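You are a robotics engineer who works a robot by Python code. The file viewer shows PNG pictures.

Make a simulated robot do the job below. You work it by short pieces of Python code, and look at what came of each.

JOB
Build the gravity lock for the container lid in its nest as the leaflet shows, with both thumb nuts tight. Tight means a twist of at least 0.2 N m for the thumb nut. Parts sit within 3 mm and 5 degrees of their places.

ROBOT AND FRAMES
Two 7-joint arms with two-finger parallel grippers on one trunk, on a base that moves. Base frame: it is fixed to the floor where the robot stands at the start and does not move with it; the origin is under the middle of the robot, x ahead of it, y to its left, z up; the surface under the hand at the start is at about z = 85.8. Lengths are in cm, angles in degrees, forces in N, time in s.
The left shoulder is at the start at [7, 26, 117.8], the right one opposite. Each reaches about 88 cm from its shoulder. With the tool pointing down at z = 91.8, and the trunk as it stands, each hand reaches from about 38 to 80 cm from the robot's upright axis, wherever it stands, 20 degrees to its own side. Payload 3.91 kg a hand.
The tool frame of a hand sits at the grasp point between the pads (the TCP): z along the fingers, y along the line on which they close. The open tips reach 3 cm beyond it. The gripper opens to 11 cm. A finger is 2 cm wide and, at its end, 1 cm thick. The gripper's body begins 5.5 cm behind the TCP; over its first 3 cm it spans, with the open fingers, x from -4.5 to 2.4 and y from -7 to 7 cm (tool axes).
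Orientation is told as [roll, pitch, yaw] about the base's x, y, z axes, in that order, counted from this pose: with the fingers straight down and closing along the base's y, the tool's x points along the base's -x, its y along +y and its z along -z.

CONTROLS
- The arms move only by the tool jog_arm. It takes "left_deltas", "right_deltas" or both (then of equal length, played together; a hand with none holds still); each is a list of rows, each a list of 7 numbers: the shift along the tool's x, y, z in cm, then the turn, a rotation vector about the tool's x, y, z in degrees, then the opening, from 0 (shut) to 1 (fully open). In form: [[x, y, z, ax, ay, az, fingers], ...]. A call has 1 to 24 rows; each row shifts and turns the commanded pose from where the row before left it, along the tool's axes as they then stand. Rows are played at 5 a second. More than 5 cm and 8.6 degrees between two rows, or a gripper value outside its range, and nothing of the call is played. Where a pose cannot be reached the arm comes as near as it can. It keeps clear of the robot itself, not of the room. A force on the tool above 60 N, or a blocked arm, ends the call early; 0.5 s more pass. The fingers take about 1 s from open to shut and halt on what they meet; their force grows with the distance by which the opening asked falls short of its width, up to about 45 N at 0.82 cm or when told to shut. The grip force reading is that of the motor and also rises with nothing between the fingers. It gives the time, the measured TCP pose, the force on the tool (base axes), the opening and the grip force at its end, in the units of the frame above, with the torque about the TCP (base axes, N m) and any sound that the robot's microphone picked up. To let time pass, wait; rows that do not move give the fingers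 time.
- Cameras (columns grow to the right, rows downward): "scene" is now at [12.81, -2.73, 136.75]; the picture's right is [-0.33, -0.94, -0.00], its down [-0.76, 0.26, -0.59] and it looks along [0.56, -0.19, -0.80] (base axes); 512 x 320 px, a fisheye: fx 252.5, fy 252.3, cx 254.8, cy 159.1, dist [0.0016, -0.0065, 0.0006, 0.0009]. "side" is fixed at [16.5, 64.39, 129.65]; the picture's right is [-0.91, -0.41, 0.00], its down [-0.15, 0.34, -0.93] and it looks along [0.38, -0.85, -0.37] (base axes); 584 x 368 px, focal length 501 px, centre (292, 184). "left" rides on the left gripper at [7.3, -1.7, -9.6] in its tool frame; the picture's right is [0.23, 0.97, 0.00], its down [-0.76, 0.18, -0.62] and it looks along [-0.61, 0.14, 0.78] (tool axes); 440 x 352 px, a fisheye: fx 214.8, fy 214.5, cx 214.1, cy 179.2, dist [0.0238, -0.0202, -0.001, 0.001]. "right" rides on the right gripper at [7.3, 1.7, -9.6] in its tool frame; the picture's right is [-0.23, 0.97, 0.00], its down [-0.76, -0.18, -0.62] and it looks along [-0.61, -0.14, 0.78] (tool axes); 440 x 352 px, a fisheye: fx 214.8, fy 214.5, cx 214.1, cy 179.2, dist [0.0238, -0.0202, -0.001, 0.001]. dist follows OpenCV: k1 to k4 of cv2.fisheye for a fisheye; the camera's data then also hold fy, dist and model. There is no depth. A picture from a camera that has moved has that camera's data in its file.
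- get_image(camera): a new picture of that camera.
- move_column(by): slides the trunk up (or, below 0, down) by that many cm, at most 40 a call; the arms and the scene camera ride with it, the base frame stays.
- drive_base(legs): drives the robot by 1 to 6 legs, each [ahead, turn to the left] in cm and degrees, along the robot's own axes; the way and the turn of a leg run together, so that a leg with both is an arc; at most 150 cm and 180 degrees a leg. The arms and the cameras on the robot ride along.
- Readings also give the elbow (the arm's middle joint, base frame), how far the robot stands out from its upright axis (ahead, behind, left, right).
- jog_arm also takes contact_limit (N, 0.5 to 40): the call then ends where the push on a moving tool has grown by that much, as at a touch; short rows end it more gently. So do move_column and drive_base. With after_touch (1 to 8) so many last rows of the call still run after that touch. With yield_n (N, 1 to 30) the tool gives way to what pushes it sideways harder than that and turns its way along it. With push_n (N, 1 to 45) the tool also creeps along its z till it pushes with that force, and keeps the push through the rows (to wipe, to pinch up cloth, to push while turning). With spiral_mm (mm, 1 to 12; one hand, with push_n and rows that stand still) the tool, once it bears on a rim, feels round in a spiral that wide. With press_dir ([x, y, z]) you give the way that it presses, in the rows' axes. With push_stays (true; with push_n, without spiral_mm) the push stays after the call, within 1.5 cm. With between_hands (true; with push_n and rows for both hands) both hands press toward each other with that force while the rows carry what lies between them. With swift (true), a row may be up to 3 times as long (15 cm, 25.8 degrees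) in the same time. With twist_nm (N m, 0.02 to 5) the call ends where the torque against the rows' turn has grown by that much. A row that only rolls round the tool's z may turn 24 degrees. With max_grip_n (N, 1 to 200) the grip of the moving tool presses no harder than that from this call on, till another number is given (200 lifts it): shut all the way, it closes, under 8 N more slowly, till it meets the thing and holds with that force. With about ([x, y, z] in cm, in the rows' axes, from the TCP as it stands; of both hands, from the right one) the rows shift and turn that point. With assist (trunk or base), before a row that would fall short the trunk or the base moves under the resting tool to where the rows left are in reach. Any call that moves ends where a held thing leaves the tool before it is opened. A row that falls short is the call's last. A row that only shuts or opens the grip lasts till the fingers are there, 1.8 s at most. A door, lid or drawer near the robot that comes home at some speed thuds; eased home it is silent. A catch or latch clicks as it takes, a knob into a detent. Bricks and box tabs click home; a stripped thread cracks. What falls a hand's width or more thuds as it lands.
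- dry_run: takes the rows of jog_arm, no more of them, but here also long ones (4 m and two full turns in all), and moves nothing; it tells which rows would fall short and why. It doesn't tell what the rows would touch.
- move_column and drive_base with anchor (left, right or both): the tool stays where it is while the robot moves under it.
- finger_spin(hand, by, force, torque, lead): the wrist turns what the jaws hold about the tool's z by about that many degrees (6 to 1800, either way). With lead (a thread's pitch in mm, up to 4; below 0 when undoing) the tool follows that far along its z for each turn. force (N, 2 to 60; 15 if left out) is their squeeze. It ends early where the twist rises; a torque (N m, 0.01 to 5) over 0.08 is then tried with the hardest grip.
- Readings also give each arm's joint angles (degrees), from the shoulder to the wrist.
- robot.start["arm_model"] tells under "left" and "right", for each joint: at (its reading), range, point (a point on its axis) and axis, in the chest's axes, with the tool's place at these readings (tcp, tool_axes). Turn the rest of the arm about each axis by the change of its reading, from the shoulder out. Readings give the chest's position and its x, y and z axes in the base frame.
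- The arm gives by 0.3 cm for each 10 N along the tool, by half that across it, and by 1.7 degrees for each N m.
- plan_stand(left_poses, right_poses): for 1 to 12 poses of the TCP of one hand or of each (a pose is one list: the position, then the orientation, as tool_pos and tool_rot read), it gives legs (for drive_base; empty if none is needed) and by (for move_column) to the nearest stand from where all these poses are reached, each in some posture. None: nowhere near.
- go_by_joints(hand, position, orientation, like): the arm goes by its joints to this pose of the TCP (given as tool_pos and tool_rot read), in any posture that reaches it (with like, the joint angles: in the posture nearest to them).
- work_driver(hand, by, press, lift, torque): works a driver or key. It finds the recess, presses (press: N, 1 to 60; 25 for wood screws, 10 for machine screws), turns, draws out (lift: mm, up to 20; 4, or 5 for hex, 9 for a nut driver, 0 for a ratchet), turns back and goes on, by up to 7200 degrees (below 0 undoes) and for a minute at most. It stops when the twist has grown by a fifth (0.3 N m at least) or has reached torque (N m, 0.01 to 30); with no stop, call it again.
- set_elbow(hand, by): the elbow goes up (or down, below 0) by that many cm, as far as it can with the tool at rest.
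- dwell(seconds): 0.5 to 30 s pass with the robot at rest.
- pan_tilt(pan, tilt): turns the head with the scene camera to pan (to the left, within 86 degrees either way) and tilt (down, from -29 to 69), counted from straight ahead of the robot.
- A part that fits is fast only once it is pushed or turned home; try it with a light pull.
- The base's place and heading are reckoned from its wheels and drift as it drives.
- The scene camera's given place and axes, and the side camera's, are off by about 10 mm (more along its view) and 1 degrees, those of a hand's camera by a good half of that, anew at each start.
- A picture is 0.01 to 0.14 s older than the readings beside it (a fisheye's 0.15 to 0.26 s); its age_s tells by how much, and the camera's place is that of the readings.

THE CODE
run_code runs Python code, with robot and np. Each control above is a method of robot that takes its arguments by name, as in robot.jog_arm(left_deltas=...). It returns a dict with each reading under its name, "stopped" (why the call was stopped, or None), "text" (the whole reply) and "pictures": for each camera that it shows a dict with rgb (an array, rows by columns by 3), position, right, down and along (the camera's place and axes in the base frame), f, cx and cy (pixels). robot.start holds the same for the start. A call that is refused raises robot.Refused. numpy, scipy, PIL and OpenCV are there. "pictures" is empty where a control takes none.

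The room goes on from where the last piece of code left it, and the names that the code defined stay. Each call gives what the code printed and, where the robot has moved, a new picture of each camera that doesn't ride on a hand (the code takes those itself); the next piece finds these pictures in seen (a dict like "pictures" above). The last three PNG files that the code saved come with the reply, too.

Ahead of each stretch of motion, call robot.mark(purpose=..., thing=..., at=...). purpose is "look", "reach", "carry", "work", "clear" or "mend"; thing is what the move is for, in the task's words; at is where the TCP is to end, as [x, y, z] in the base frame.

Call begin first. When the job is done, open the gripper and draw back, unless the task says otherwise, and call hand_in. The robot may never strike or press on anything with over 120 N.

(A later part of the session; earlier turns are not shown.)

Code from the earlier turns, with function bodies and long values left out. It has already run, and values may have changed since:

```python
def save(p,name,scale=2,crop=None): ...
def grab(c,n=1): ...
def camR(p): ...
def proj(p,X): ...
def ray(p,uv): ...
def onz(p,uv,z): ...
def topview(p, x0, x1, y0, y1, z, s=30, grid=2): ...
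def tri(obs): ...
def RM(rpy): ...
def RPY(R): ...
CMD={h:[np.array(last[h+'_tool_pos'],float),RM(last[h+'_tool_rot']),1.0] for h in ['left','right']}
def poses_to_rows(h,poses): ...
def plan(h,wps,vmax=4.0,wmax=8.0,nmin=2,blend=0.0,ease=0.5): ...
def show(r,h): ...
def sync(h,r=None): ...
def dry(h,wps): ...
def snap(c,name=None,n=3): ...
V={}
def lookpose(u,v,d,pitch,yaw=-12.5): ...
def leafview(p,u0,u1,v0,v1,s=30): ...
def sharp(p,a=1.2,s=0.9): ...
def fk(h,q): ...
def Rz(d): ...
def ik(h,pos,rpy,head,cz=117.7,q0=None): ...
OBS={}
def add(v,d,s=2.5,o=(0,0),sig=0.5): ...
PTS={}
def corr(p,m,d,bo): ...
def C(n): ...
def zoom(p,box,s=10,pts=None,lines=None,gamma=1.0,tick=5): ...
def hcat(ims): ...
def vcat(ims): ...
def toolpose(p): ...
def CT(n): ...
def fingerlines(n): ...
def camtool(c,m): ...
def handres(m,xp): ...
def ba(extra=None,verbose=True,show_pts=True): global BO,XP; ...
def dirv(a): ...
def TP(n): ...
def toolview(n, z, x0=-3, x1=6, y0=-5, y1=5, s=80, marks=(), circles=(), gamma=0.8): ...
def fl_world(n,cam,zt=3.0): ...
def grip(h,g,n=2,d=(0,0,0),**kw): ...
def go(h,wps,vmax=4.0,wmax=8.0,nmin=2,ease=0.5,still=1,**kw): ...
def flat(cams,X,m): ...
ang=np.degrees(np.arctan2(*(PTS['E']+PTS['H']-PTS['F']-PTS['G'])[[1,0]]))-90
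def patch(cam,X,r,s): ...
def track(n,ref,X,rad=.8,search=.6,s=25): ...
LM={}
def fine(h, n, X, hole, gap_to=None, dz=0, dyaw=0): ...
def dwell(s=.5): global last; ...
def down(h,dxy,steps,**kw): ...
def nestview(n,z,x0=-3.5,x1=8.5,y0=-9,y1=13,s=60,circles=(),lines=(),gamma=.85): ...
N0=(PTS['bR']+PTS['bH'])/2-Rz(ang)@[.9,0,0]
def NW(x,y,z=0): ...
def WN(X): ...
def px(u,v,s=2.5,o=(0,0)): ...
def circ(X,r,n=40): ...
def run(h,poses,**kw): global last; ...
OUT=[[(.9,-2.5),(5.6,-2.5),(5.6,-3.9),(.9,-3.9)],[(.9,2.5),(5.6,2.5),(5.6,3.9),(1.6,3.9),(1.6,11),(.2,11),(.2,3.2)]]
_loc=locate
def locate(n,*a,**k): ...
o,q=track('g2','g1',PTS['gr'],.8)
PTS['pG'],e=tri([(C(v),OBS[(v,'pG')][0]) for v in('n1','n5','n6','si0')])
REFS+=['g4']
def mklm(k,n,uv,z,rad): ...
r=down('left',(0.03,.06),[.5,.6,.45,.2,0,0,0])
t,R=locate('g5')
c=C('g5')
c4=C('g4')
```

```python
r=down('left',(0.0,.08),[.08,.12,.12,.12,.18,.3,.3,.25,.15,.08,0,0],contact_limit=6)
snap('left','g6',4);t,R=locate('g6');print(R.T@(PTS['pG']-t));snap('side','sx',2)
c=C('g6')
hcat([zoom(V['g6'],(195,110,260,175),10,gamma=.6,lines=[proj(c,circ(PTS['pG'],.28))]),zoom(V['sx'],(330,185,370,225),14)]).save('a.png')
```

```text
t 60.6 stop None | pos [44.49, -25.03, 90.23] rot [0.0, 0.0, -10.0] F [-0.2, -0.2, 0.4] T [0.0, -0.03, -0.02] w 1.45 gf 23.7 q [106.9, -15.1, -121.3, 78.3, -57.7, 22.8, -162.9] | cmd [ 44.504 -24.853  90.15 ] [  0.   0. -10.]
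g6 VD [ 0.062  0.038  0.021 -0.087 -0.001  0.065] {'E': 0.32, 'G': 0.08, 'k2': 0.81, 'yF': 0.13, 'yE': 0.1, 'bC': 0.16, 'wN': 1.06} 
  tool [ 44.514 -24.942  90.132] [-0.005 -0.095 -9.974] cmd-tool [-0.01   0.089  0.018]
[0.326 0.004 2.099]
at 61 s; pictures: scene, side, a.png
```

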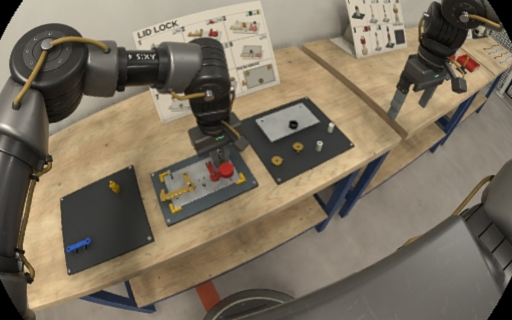

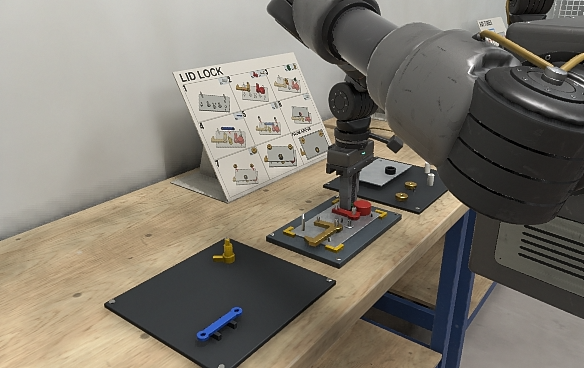

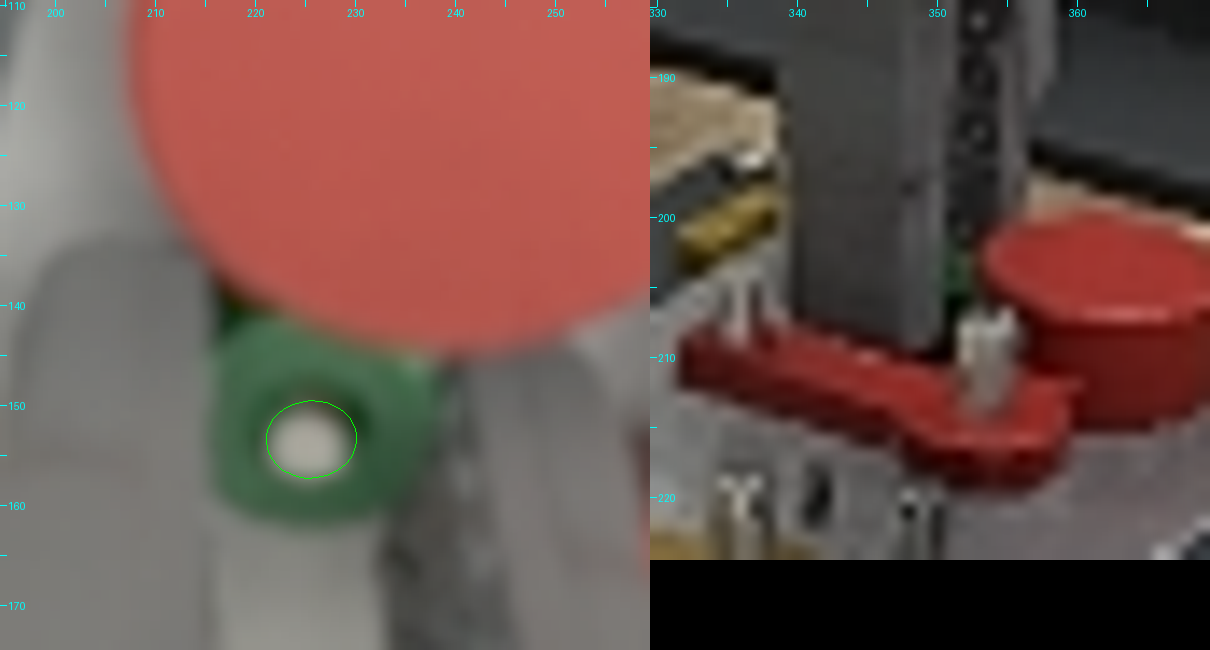

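```python
p,R,g=CMD['left'];q=p+[0,0,-.1]
r=run('left',[(q,R,0),(q,R,.192),(q,R,.192)])
robot.mark(purpose='clear',thing='green buffer',at=[44.5,-24.8,95])
r=go('left',[(CMD['left'][0]+[0,0,4.8],None,.192)],vmax=2,nmin=3,still=2)
p=snap('left','g7',4);t,R=locate('g7')
nestview('g7',.6,circles=[(.9,-3.2,1.2),(4.9,-3.2,.25),(.9,3.2,1.2),(4.9,3.2,.25)],lines=OUT,s=50).save('a.png')
hcat([zoom(V['g1'],(175,12,230,78),10,gamma=.8),zoom(V['si0'],(205,230,245,270),16,gamma=.8)]).save('b.png')
hcat([zoom(V['g2'],(175,0,240,78),8,gamma=.8),zoom(V['le2'],(180,175,210,212),14,gamma=.8),zoom(V['n1'],(270,185,305,227),14,gamma=.8)]).save('c.png')
```

```text
t 61.5 stop None | pos [44.4, -25.16, 90.1] rot [0.1, 0.0, -10.0] F [-0.2, 0.2, 0.1] T [0.01, 0.04, 0.04] w 2.08 gf 0.0 q [106.7, -15.2, -121.4, 78.2, -57.6, 22.8, -162.9] | cmd [ 44.504 -24.853  90.05 ] [  0.   0. -10.]
t 62.6 stop None | pos [44.44, -25.0, 94.78] rot [0.0, -0.1, -10.0] F [0.4, -0.1, -0.5] T [0.01, 0.0, 0.01] w 2.08 gf 0.0 q [112.0, -13.9, -118.5, 80.1, -59.6, 26.5, -162.6] | cmd [ 44.504 -24.853  94.85 ] [  0.   0. -10.]
g7 VD [ 0.089 -0.077 -0.034 -0.138 -0.018  0.046] {'A': 0.34, 'B': 0.31, 'E': 0.11, 'F': 0.16, 'G': 0.1, 'H': 0.14, 'L': 0.29, 'k2': 0.13, 'yF': 0.05, 'yE': 0.15, 'bC': 0.46, 'wN': 0.12} 
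  tool [ 44.468 -24.818  94.671] [-0.04  -0.14  -9.938] cmd-tool [ 0.036 -0.034  0.179]
at 63 s; pictures: scene, side, a.png, b.png, c.png
```

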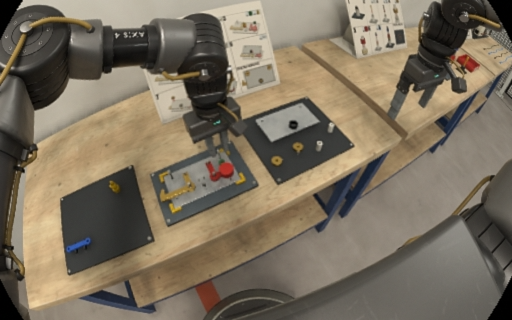

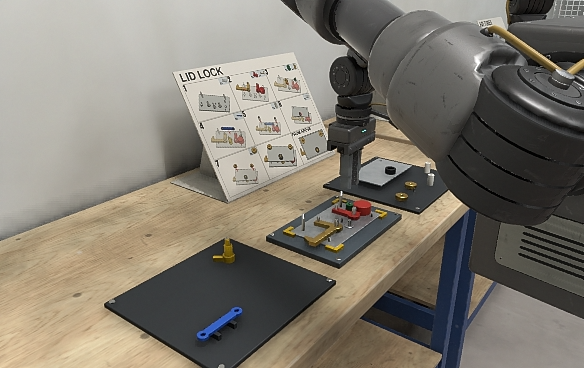

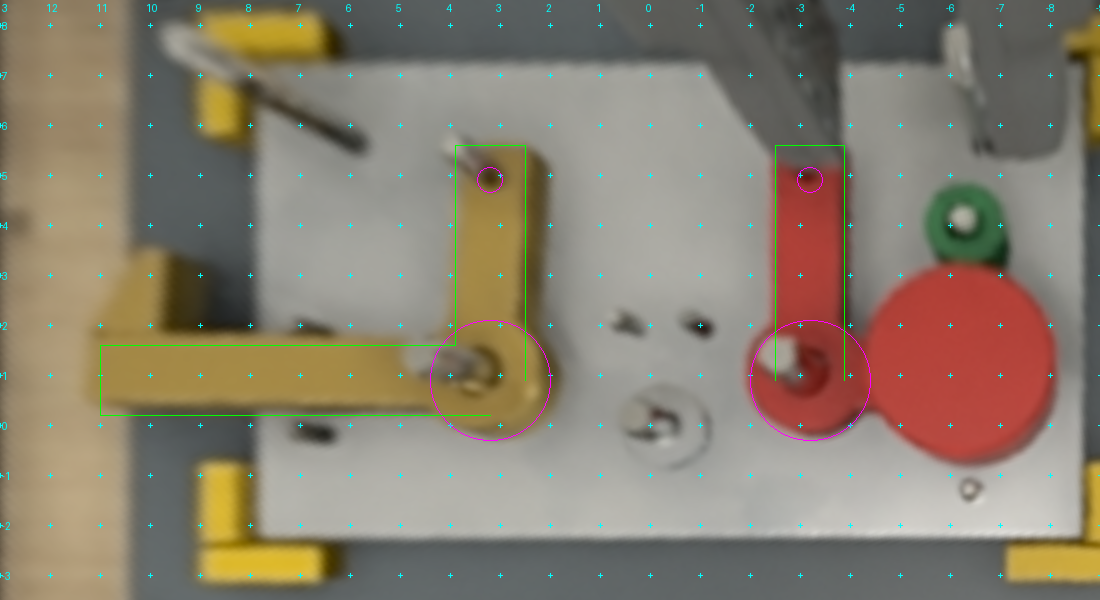

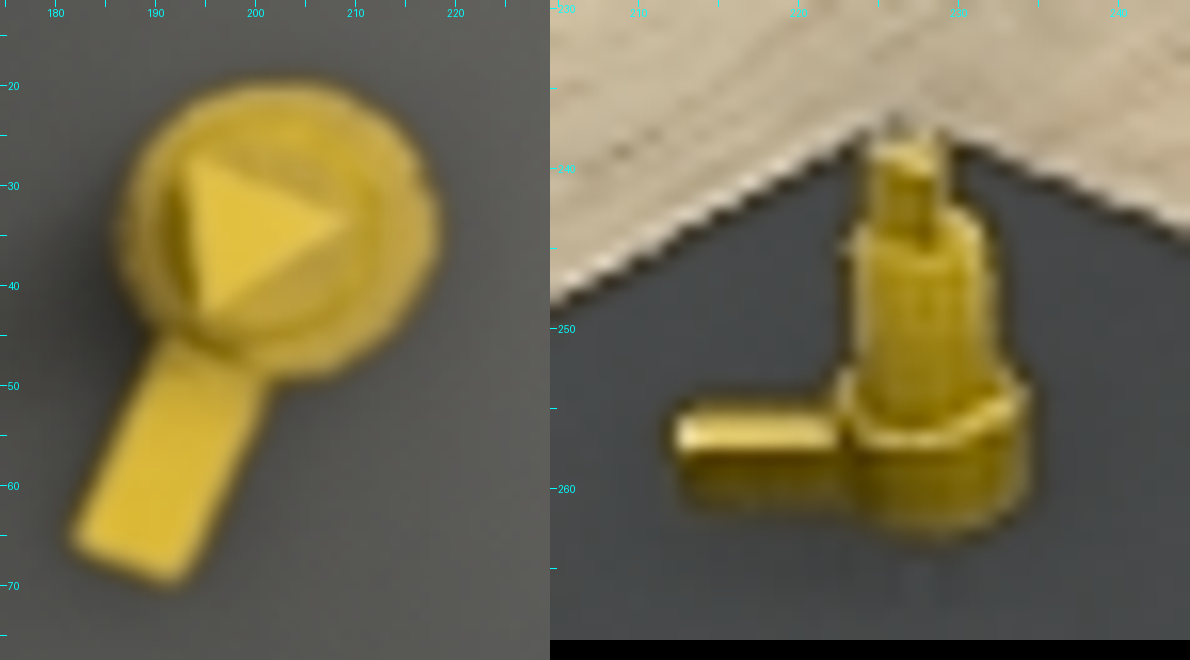

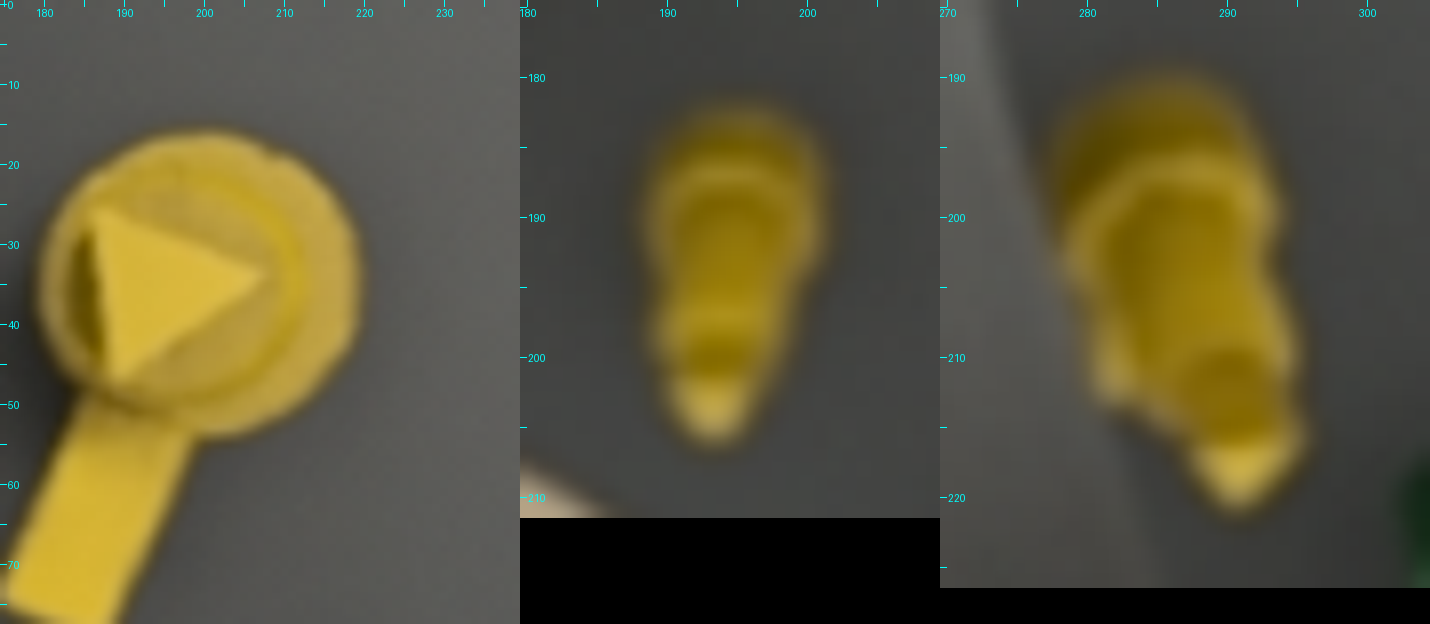

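```python
locate('g1',manual=dict(B=px(266,40),gr=px(561,322),l1=px(951,294),l2=px(948,431)))
ct,e=tri([(C('g1'),np.array([199.2,34.6])),(C('si0'),np.array([226.9,238.9])),(C('n1'),np.array([291,217.7])),(C('le2'),np.array([193.5,203.2]))]);print(ct,e)
cb,e=tri([(C('g1'),np.array([202.3,34.5])),(C('si0'),np.array([228.3,253.9]))]);print(cb,e)
ce,e=tri([(C('g1'),np.array([187,68.])),(C('si0'),np.array([212.3,256.4]))]);print(ce,e)
cs_,e=tri([(C('g1'),np.array([200.3,34.5])),(C('si0'),np.array([227.2,244.]))]);print(cs_,e)
print(np.degrees(np.arctan2(*(ce-cb)[[1,0]])),np.linalg.norm((ce-cb)[:2]))
hcat([topview(C('g1'),54,60,-1,4,z,90,1) for z in (ce[2],cb[2],cs_[2])]).save('a.png')
```

```text
g1 VD [ 0.046  0.061 -0.056 -0.063 -0.038 -0.121] {'C': 0.49, 'D': 0.25, 'B': 0.45, 'gr': 0.13, 'l1': 0.47, 'l2': 0.52} 
  tool [59.933  8.105 92.531] [-0.062  0.086 39.983] cmd-tool [ 0.095 -0.013 -0.031]
[56.711  1.468 89.711] [array([-0.76,  0.45]), array([0.22, 0.09]), array([0.37, 0.06]), array([-0.14, -0.01])]
[56.643  1.455 86.898] [array([ 0.11, -0.31]), array([-0.13, -0.03])]
[58.993  2.671 86.465] [array([-0.14,  0.31]), array([ 0.15, -0.01])]
[56.691  1.482 88.788] [array([-0.2 ,  0.49]), array([ 0.2 , -0.04])]
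27.36094870700296 2.6453780528932938
at 63 s; pictures: a.png
```

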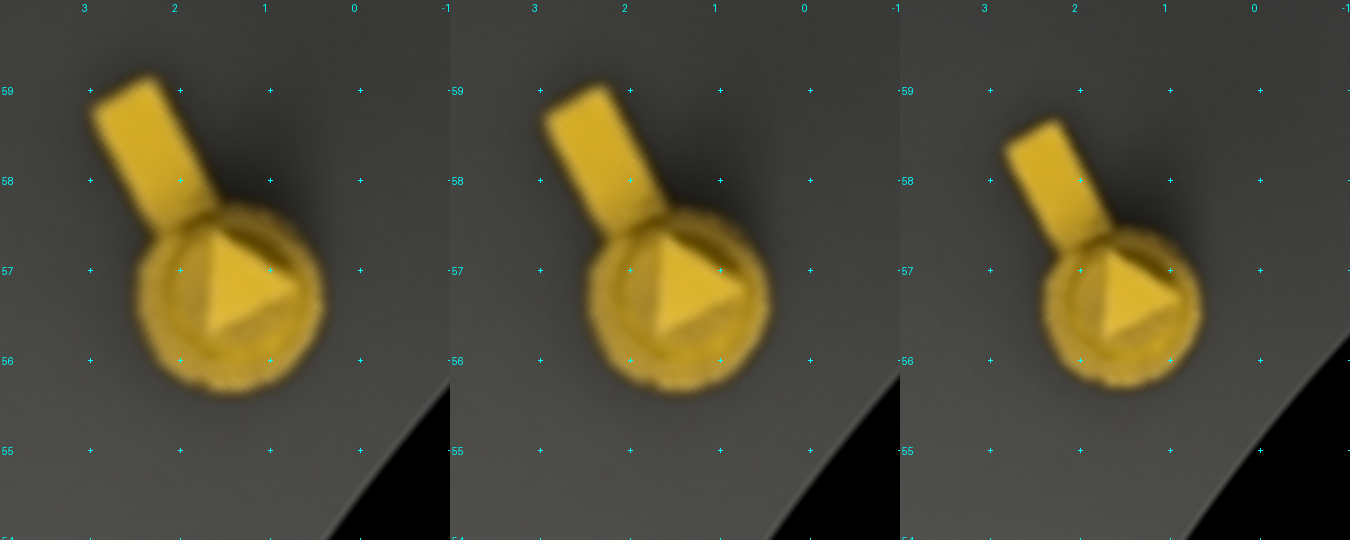

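```python
REFS+=['g7','g1']
cam0=np.array([56.68,1.47,85.8])
robot.mark(purpose='reach',thing='cam',at=[56.7,1.5,90.2])
r=go('left',[([54,-3.5,96],[0,0,20],.23),([56.78,1.47,93.8],[0,0,27.5],.24)],still=3)
p=snap('left','c1',4);t,R=locate('c1');save(p,'a.png',2);print(R.T@(ct-t))
def camlines(c,X,R_):
    # X: bottom centre; R_: columns = lug direction, side, up
    L=[circ([0,0,0],1),circ([0,0,1.1],1),circ([0,0,3.0],.7),np.array([[.9,.4,.6],[2.6,.4,.6],[2.6,-.4,.6],[.9,-.4,.6]]),np.array([.58*dirv(a_)+[0,0,3.9] for a_ in(0,120,240,0)])]
    return [proj(c,l@R_.T+X) for l in L]
zoom(V['c1'],(195,105,260,175),10,gamma=.8,lines=camlines(C('c1'),cam0,Rz(27.5))).save('b.png')
```

```text
t 64.9 stop None | pos [56.63, 1.26, 93.92] rot [0.1, 0.1, 27.4] F [0.7, 0.6, -0.3] T [0.01, 0.02, -0.02] w 2.67 gf 0.0 q [113.2, 25.7, -123.9, 104.8, -62.3, 14.6, -144.7] | cmd [56.78  1.47 93.8 ] [ 0.   0.  27.5]
c1 VD [-0.094  0.212 -0.056  0.019  0.015  0.01 ] {'B': 0.06} 
  tool [56.616  1.313 93.851] [ 0.059  0.115 27.37 ] cmd-tool [ 0.164  0.157 -0.051]
[-0.164  0.09   4.14 ]
at 65 s; pictures: scene, side, a.png, b.png
```

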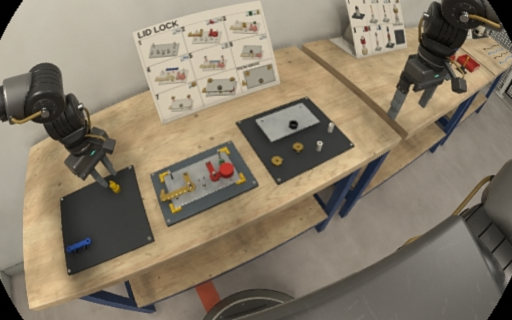

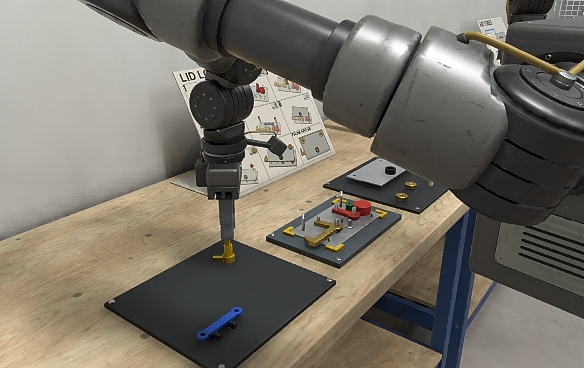

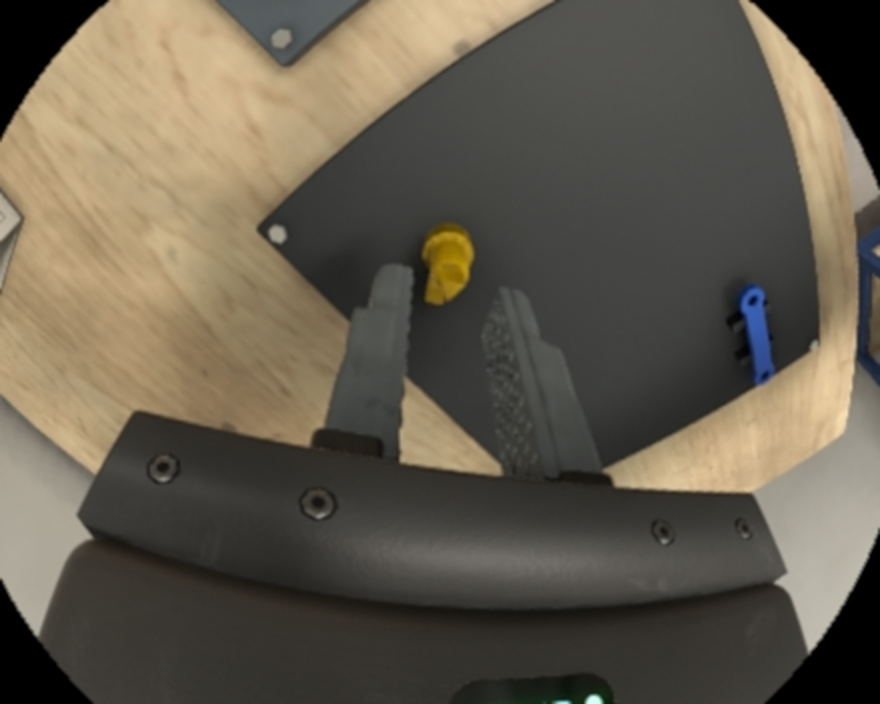

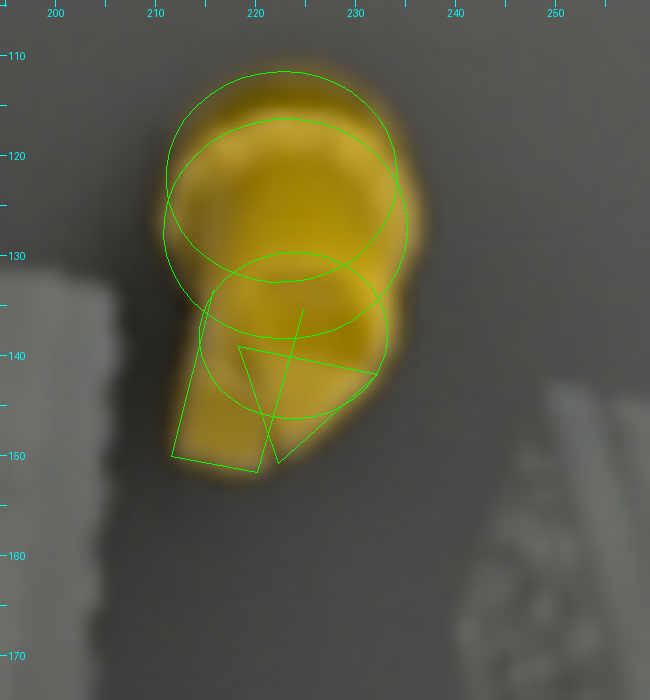

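```python
r=down('left',(-.06,.11),[.5,.5,.5,.5,.5,.5,.35,.2,0,0,0],contact_limit=4)
snap('left','c2',4);t,R=locate('c2');print(R.T@(cam0-t))
zoom(V['c2'],(195,120,260,190),10,gamma=.8,lines=camlines(CT('c2'),np.array([0,0,t[2]-85.8]),np.diag([-1.,1,-1]))).save('b.png')
```

```text
t 67.3 stop None | pos [56.66, 1.33, 90.24] rot [0.1, 0.1, 27.4] F [-1.1, 0.2, 0.6] T [0.0, 0.02, -0.02] w 2.67 gf 0.1 q [109.1, 25.6, -125.0, 103.9, -60.5, 10.8, -145.4] | cmd [56.782  1.595 90.25 ] [ 0.   0.  27.5]
c2 VD [-0.059  0.042 -0.043  0.005  0.009  0.002] {'B': 0.02} 
  tool [56.663  1.515 90.28 ] [ 0.109  0.158 27.348] cmd-tool [ 0.119  0.081 -0.03 ]
[-0.007 -0.056  4.48 ]
at 67 s; pictures: scene, side, b.png
```

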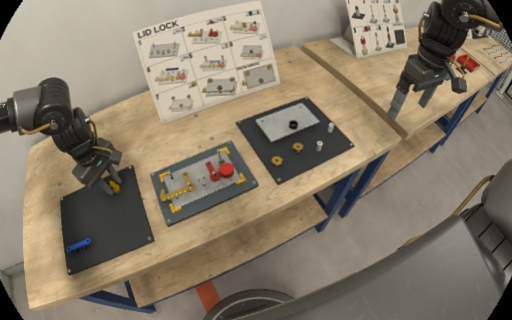

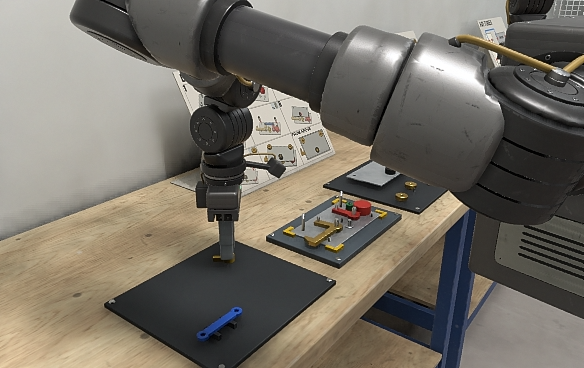

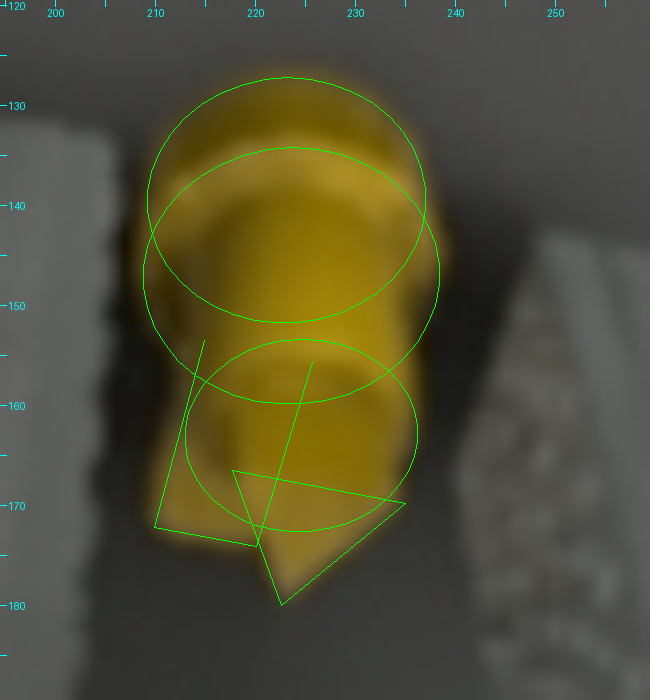

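```python
r=grip('left',0,3,max_grip_n=200)
snap('left','c3',3)
tg=PTS['pC']
robot.mark(purpose='carry',thing='cam',at=[*map(float,tg[:2]),91.3])
if 1.1<r['left_grip_width']<1.6:
    p0=CMD['left'][0]
    r=go('left',[(p0+[-.2,-.3,3.5],[0,0,26],0),(p0+[-5,-7,6.8],[0,0,12],0),(np.r_[tg[:2]+[1.2,1.6],96.3],[0,0,-9],0),(np.r_[tg[:2]+[.05,0],94.7],[0,0,ang],0)],still=3)
    p=snap('left','c4',4);t,R=locate('c4');save(p,'a.png',2.5);print(R.T@(PTS['pC']-t))
    L=camlines(CT('c2'),np.array([0.04,0,4.48]),np.diag([-1.,1,-1]));c=C('c4')
    hcat([zoom(V['c3'],(195,105,260,190),10,gamma=.8,lines=L),zoom(V['c4'],(195,105,260,190),10,gamma=.8,lines=L[:1]+[proj(c,circ(PTS['bC'],.9)),proj(c,circ(PTS['pC'],.35))])]).save('b.png')
```

```text
t 68.7 stop None | pos [56.63, 1.34, 90.23] rot [0.1, 0.1, 27.4] F [1.6, -0.4, 0.7] T [0.02, -0.04, 0.01] w 1.24 gf 44.7 q [109.1, 25.6, -125.0, 103.9, -60.5, 10.8, -145.3] | cmd [56.782  1.595 90.25 ] [ 0.   0.  27.5]
t 71.4 stop None | pos [41.7, -18.01, 94.72] rot [0.2, 0.2, -11.9] F [-0.4, 0.2, -1.3] T [0.0, 0.02, 0.0] w 1.24 gf 45.1 q [113.0, -4.5, -114.7, 100.5, -60.2, 18.1, -155.7] | cmd [ 41.886 -17.864  94.7  ] [  0.      0.    -12.193]
c4 VD [ 0.036  0.007 -0.005 -0.115 -0.019  0.057] {'A': 0.12, 'E': 0.23, 'F': 0.8, 'H': 0.23, 'I': 0.03, 'L': 1.1, 'yF': 0.43, 'yE': 0.3, 'yG': 0.47} 
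  tool [ 41.867 -17.95   94.706] [  0.239  -0.045 -11.96 ] cmd-tool [ 0.019  0.086 -0.006]
[0.053 0.049 6.792]
at 71 s; pictures: scene, side, a.png, b.png
```

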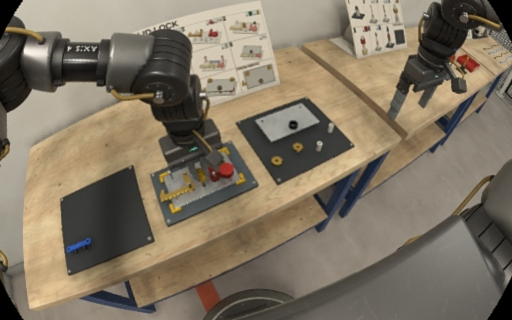

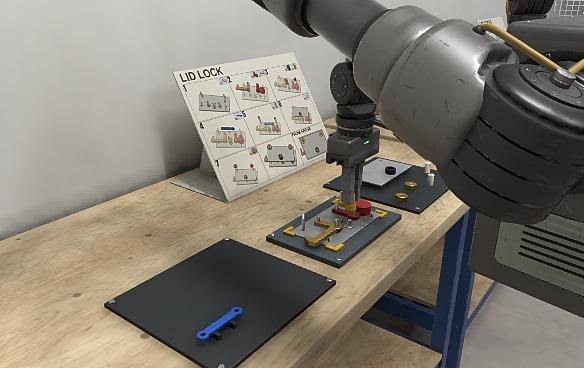

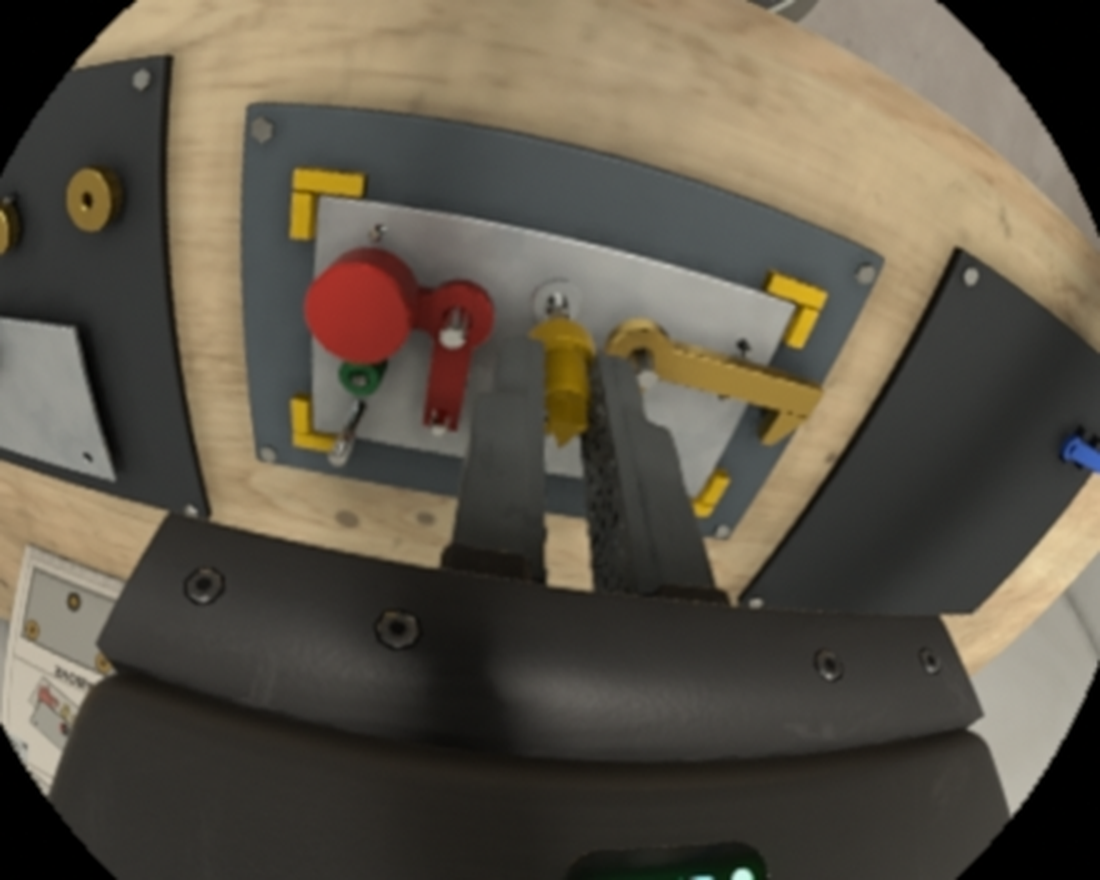

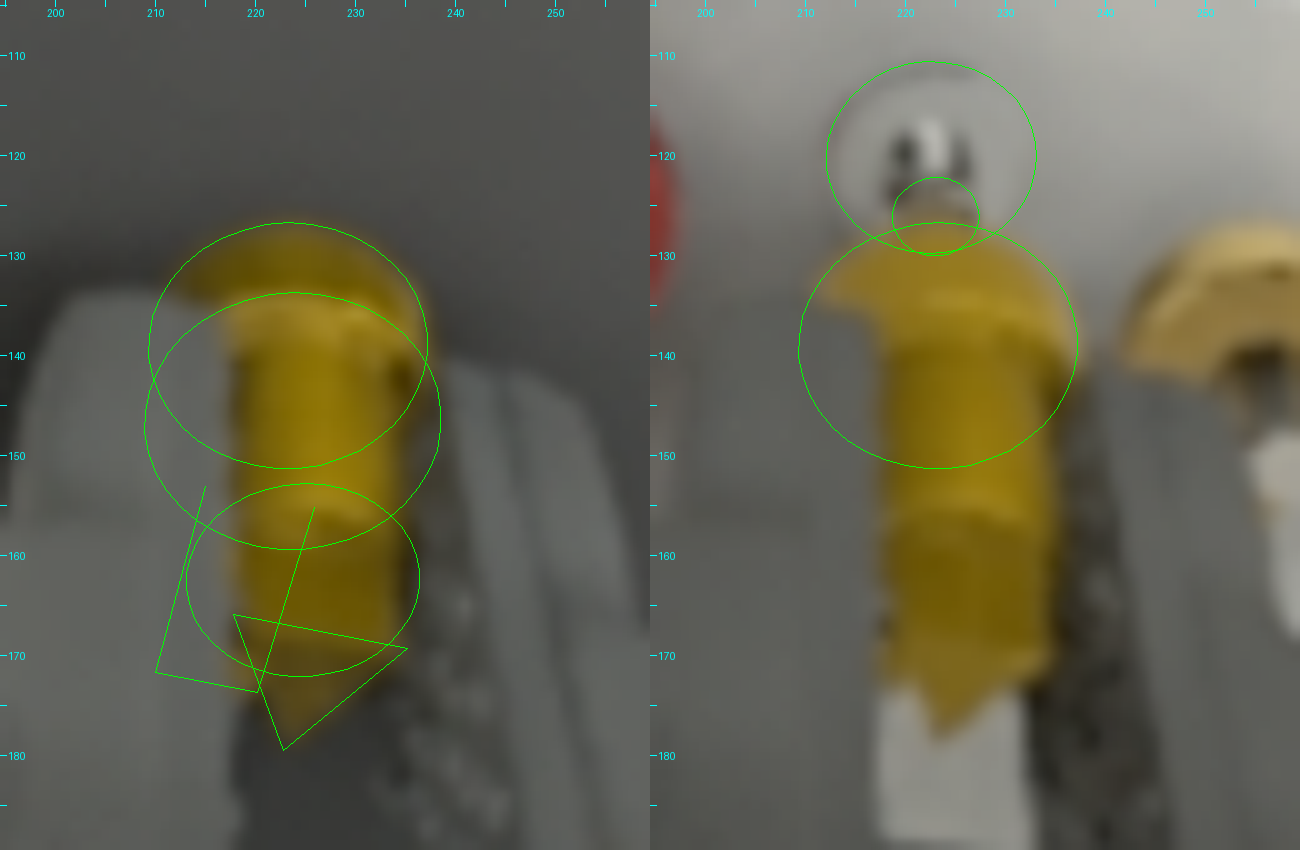

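```python
REFS+=['c4']
OBS[('c4','wN')]=(proj(C('c4'),PTS['wN']),.5);OBS[('c4','G')]=(proj(C('c4'),PTS['G']),.5)
r=down('left',(0.0,.04),[.55,.7,.5,.25,0,0,0])
snap('left','c5',4);t,R=locate('c5');print(R.T@(PTS['pC']-t));snap('side','sx',2)
c=C('c5');Rc=R@np.diag([-1.,1,-1])
hcat([zoom(V['c5'],(195,105,260,170),10,gamma=.8,lines=L[:1]+[proj(c,circ(PTS['bC'],.9)),proj(c,circ(PTS['pC'],.35))]),zoom(V['sx'],(325,195,370,240),14,lines=camlines(C('sx'),t+R@[.04,0,4.48],Rc)[:4],pts=[proj(C('sx'),PTS['bC'])])]).save('a.png')
```

```text
t 72.8 stop None | pos [41.79, -17.96, 92.73] rot [0.2, 0.1, -11.9] F [-0.3, 0.6, -0.3] T [0.01, 0.04, 0.0] w 1.24 gf 44.9 q [110.8, -5.0, -115.9, 100.2, -59.5, 15.9, -155.7] | cmd [ 41.895 -17.825  92.7  ] [  0.      0.    -12.193]
c5 VD [ 0.032  0.016  0.022 -0.007 -0.061  0.048] {'A': 0.33, 'E': 0.2, 'F': 0.57, 'G': 0.06, 'I': 0.16, 'yF': 0.23, 'yE': 0.19, 'yG': 0.23, 'wN': 0.32} 
  tool [ 41.863 -17.868  92.712] [  0.241  -0.106 -11.924] cmd-tool [ 0.032  0.043 -0.012]
[ 0.036 -0.022  4.798]
at 73 s; pictures: scene, side, a.png
```

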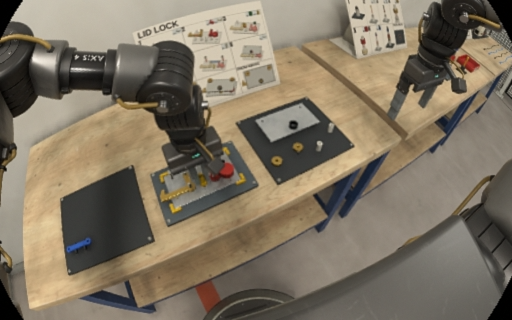

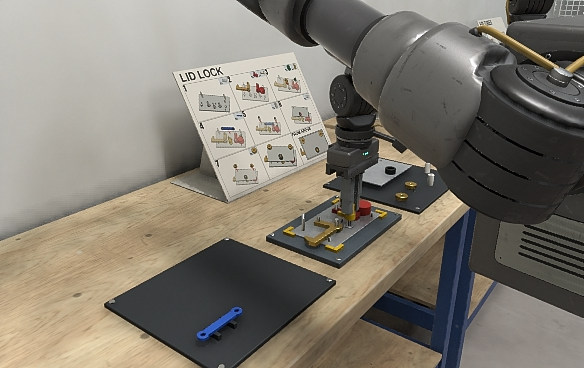

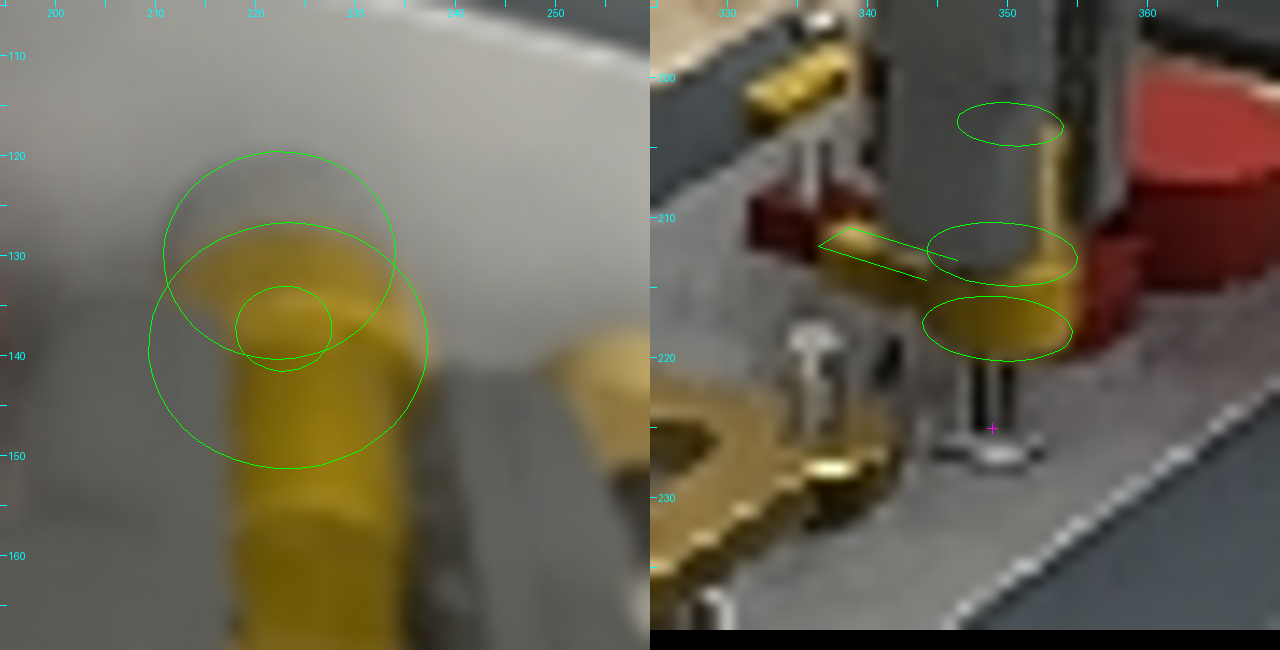

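```python
r=down('left',(0.0,0.0),[.12,.13,.12,.13,.2,.25,.25,.15,.08,0,0],contact_limit=6)
snap('left','c6',4);t,R=locate('c6');print(R.T@(PTS['bC']-t));snap('side','sx',2)
hcat([zoom(V['c6'],(165,95,290,195),6,gamma=.8),zoom(V['sx'],(325,195,370,240),14,lines=camlines(C('sx'),NW(0,0,.08),Rz(ang))[:4:3])]).save('a.png')
```

```text
t 75.2 stop None | pos [41.83, -17.95, 91.31] rot [0.1, 0.2, -11.9] F [0.4, -0.2, 0.5] T [-0.04, 0.0, 0.03] w 1.24 gf 44.7 q [109.7, -5.6, -117.7, 99.7, -57.9, 14.7, -155.8] | cmd [ 41.895 -17.825  91.27 ] [  0.      0.    -12.193]
c6 VD [ 0.138  0.058 -0.025 -0.039 -0.08   0.04 ] {'A': 0.43, 'E': 0.15, 'F': 0.23, 'G': 0.12, 'I': 0.25, 'yF': 0.4, 'yE': 0.24, 'yG': 0.2, 'wN': 0.39} 
  tool [ 41.943 -17.913  91.319] [  0.207  -0.143 -11.924] cmd-tool [-0.048  0.088 -0.049]
[0.134 0.011 4.599]
at 75 s; pictures: scene, side, a.png
```

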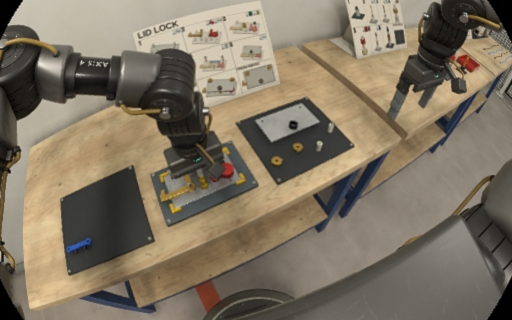

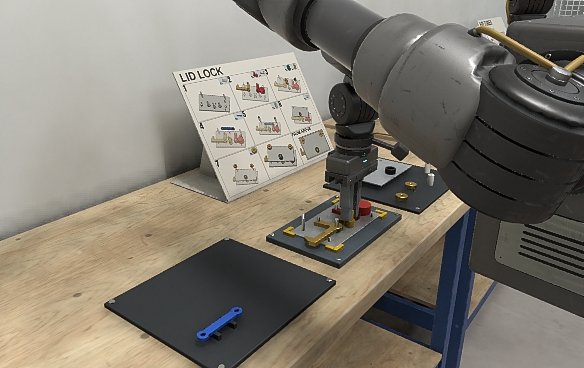

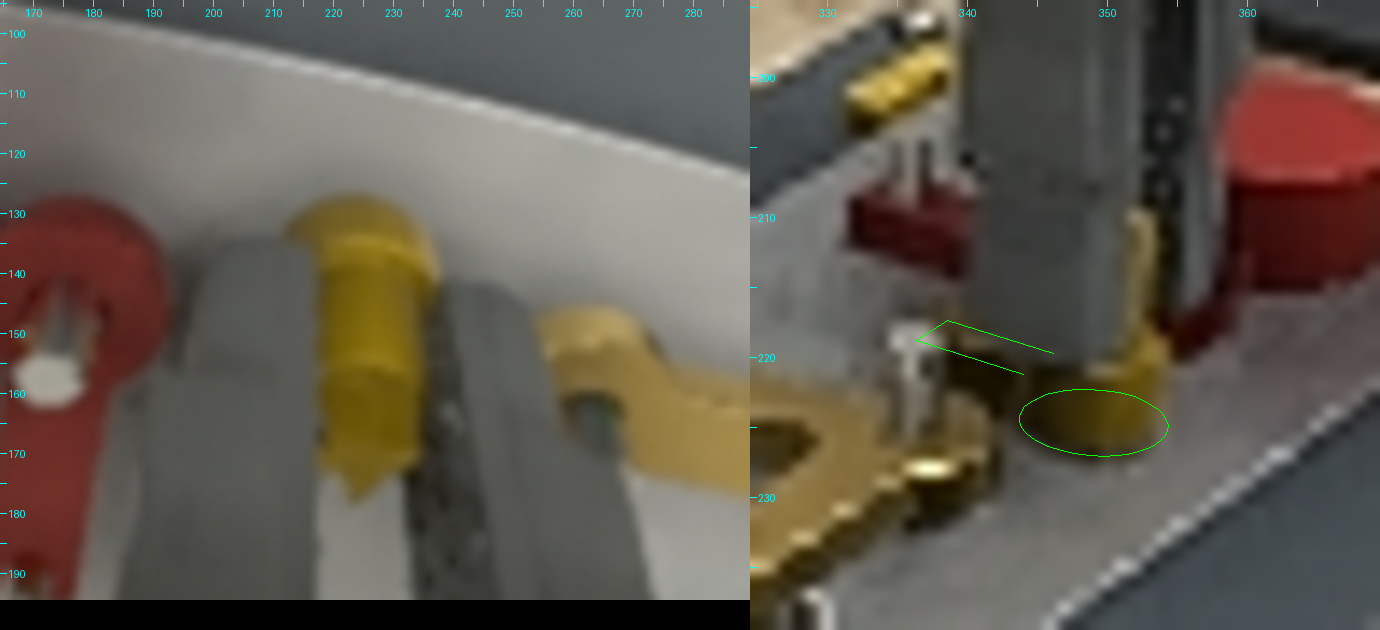

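```python
p,R,g=CMD['left'];q=p+[0,0,-.06]
r=run('left',[(q,R,0),(q,R,.2),(q,R,.2)])
robot.mark(purpose='clear',thing='cam',at=[41.9,-17.8,96])
r=go('left',[(CMD['left'][0]+[0,0,4.5],None,.2)],vmax=2,nmin=3,still=2)
p=snap('left','c7',4);t,R=locate('c7')
zoom(V['c7'],(165,95,290,195),8,gamma=.8,lines=camlines(C('c7'),NW(0,0,.08),Rz(ang))).save('a.png')
hcat([topview(C(n),45,51.5,13,22,z,75,1) for n,z in (('le5',87.01),('le5',86.6))]).point(lambda v:int(255*(v/255)**.6)).save('b.png')
zoom(V['si0'],(190,300,250,345),16,gamma=.6).save('c.png')
```

```text
t 76.1 stop None | pos [41.78, -18.08, 91.33] rot [0.1, 0.2, -11.9] F [-0.3, 0.3, -0.1] T [-0.02, -0.02, -0.02] w 2.28 gf 0.0 q [109.6, -5.6, -117.8, 99.9, -57.8, 14.6, -155.7] | cmd [ 41.895 -17.825  91.21 ] [  0.      0.    -12.193]
t 77.6 stop None | pos [41.86, -17.85, 95.87] rot [0.1, 0.1, -11.9] F [-0.5, 0.9, -0.2] T [0.03, 0.03, 0.02] w 2.28 gf 0.1 q [114.5, -4.2, -114.7, 101.1, -59.7, 19.2, -155.3] | cmd [ 41.895 -17.825  95.71 ] [  0.      0.    -12.193]
c7 VD [-0.022  0.032 -0.075 -0.058 -0.035  0.136] {'A': 0.21, 'E': 0.26, 'F': 0.12, 'G': 0.07, 'I': 0.14, 'L': 0.72, 'yF': 0.04, 'yE': 0.12, 'yG': 0.06, 'wN': 0.16} 
  tool [ 41.896 -17.79   95.666] [  0.199  -0.039 -11.942] cmd-tool [-0.001 -0.035  0.044]
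at 78 s; pictures: scene, side, a.png, b.png, c.png
```

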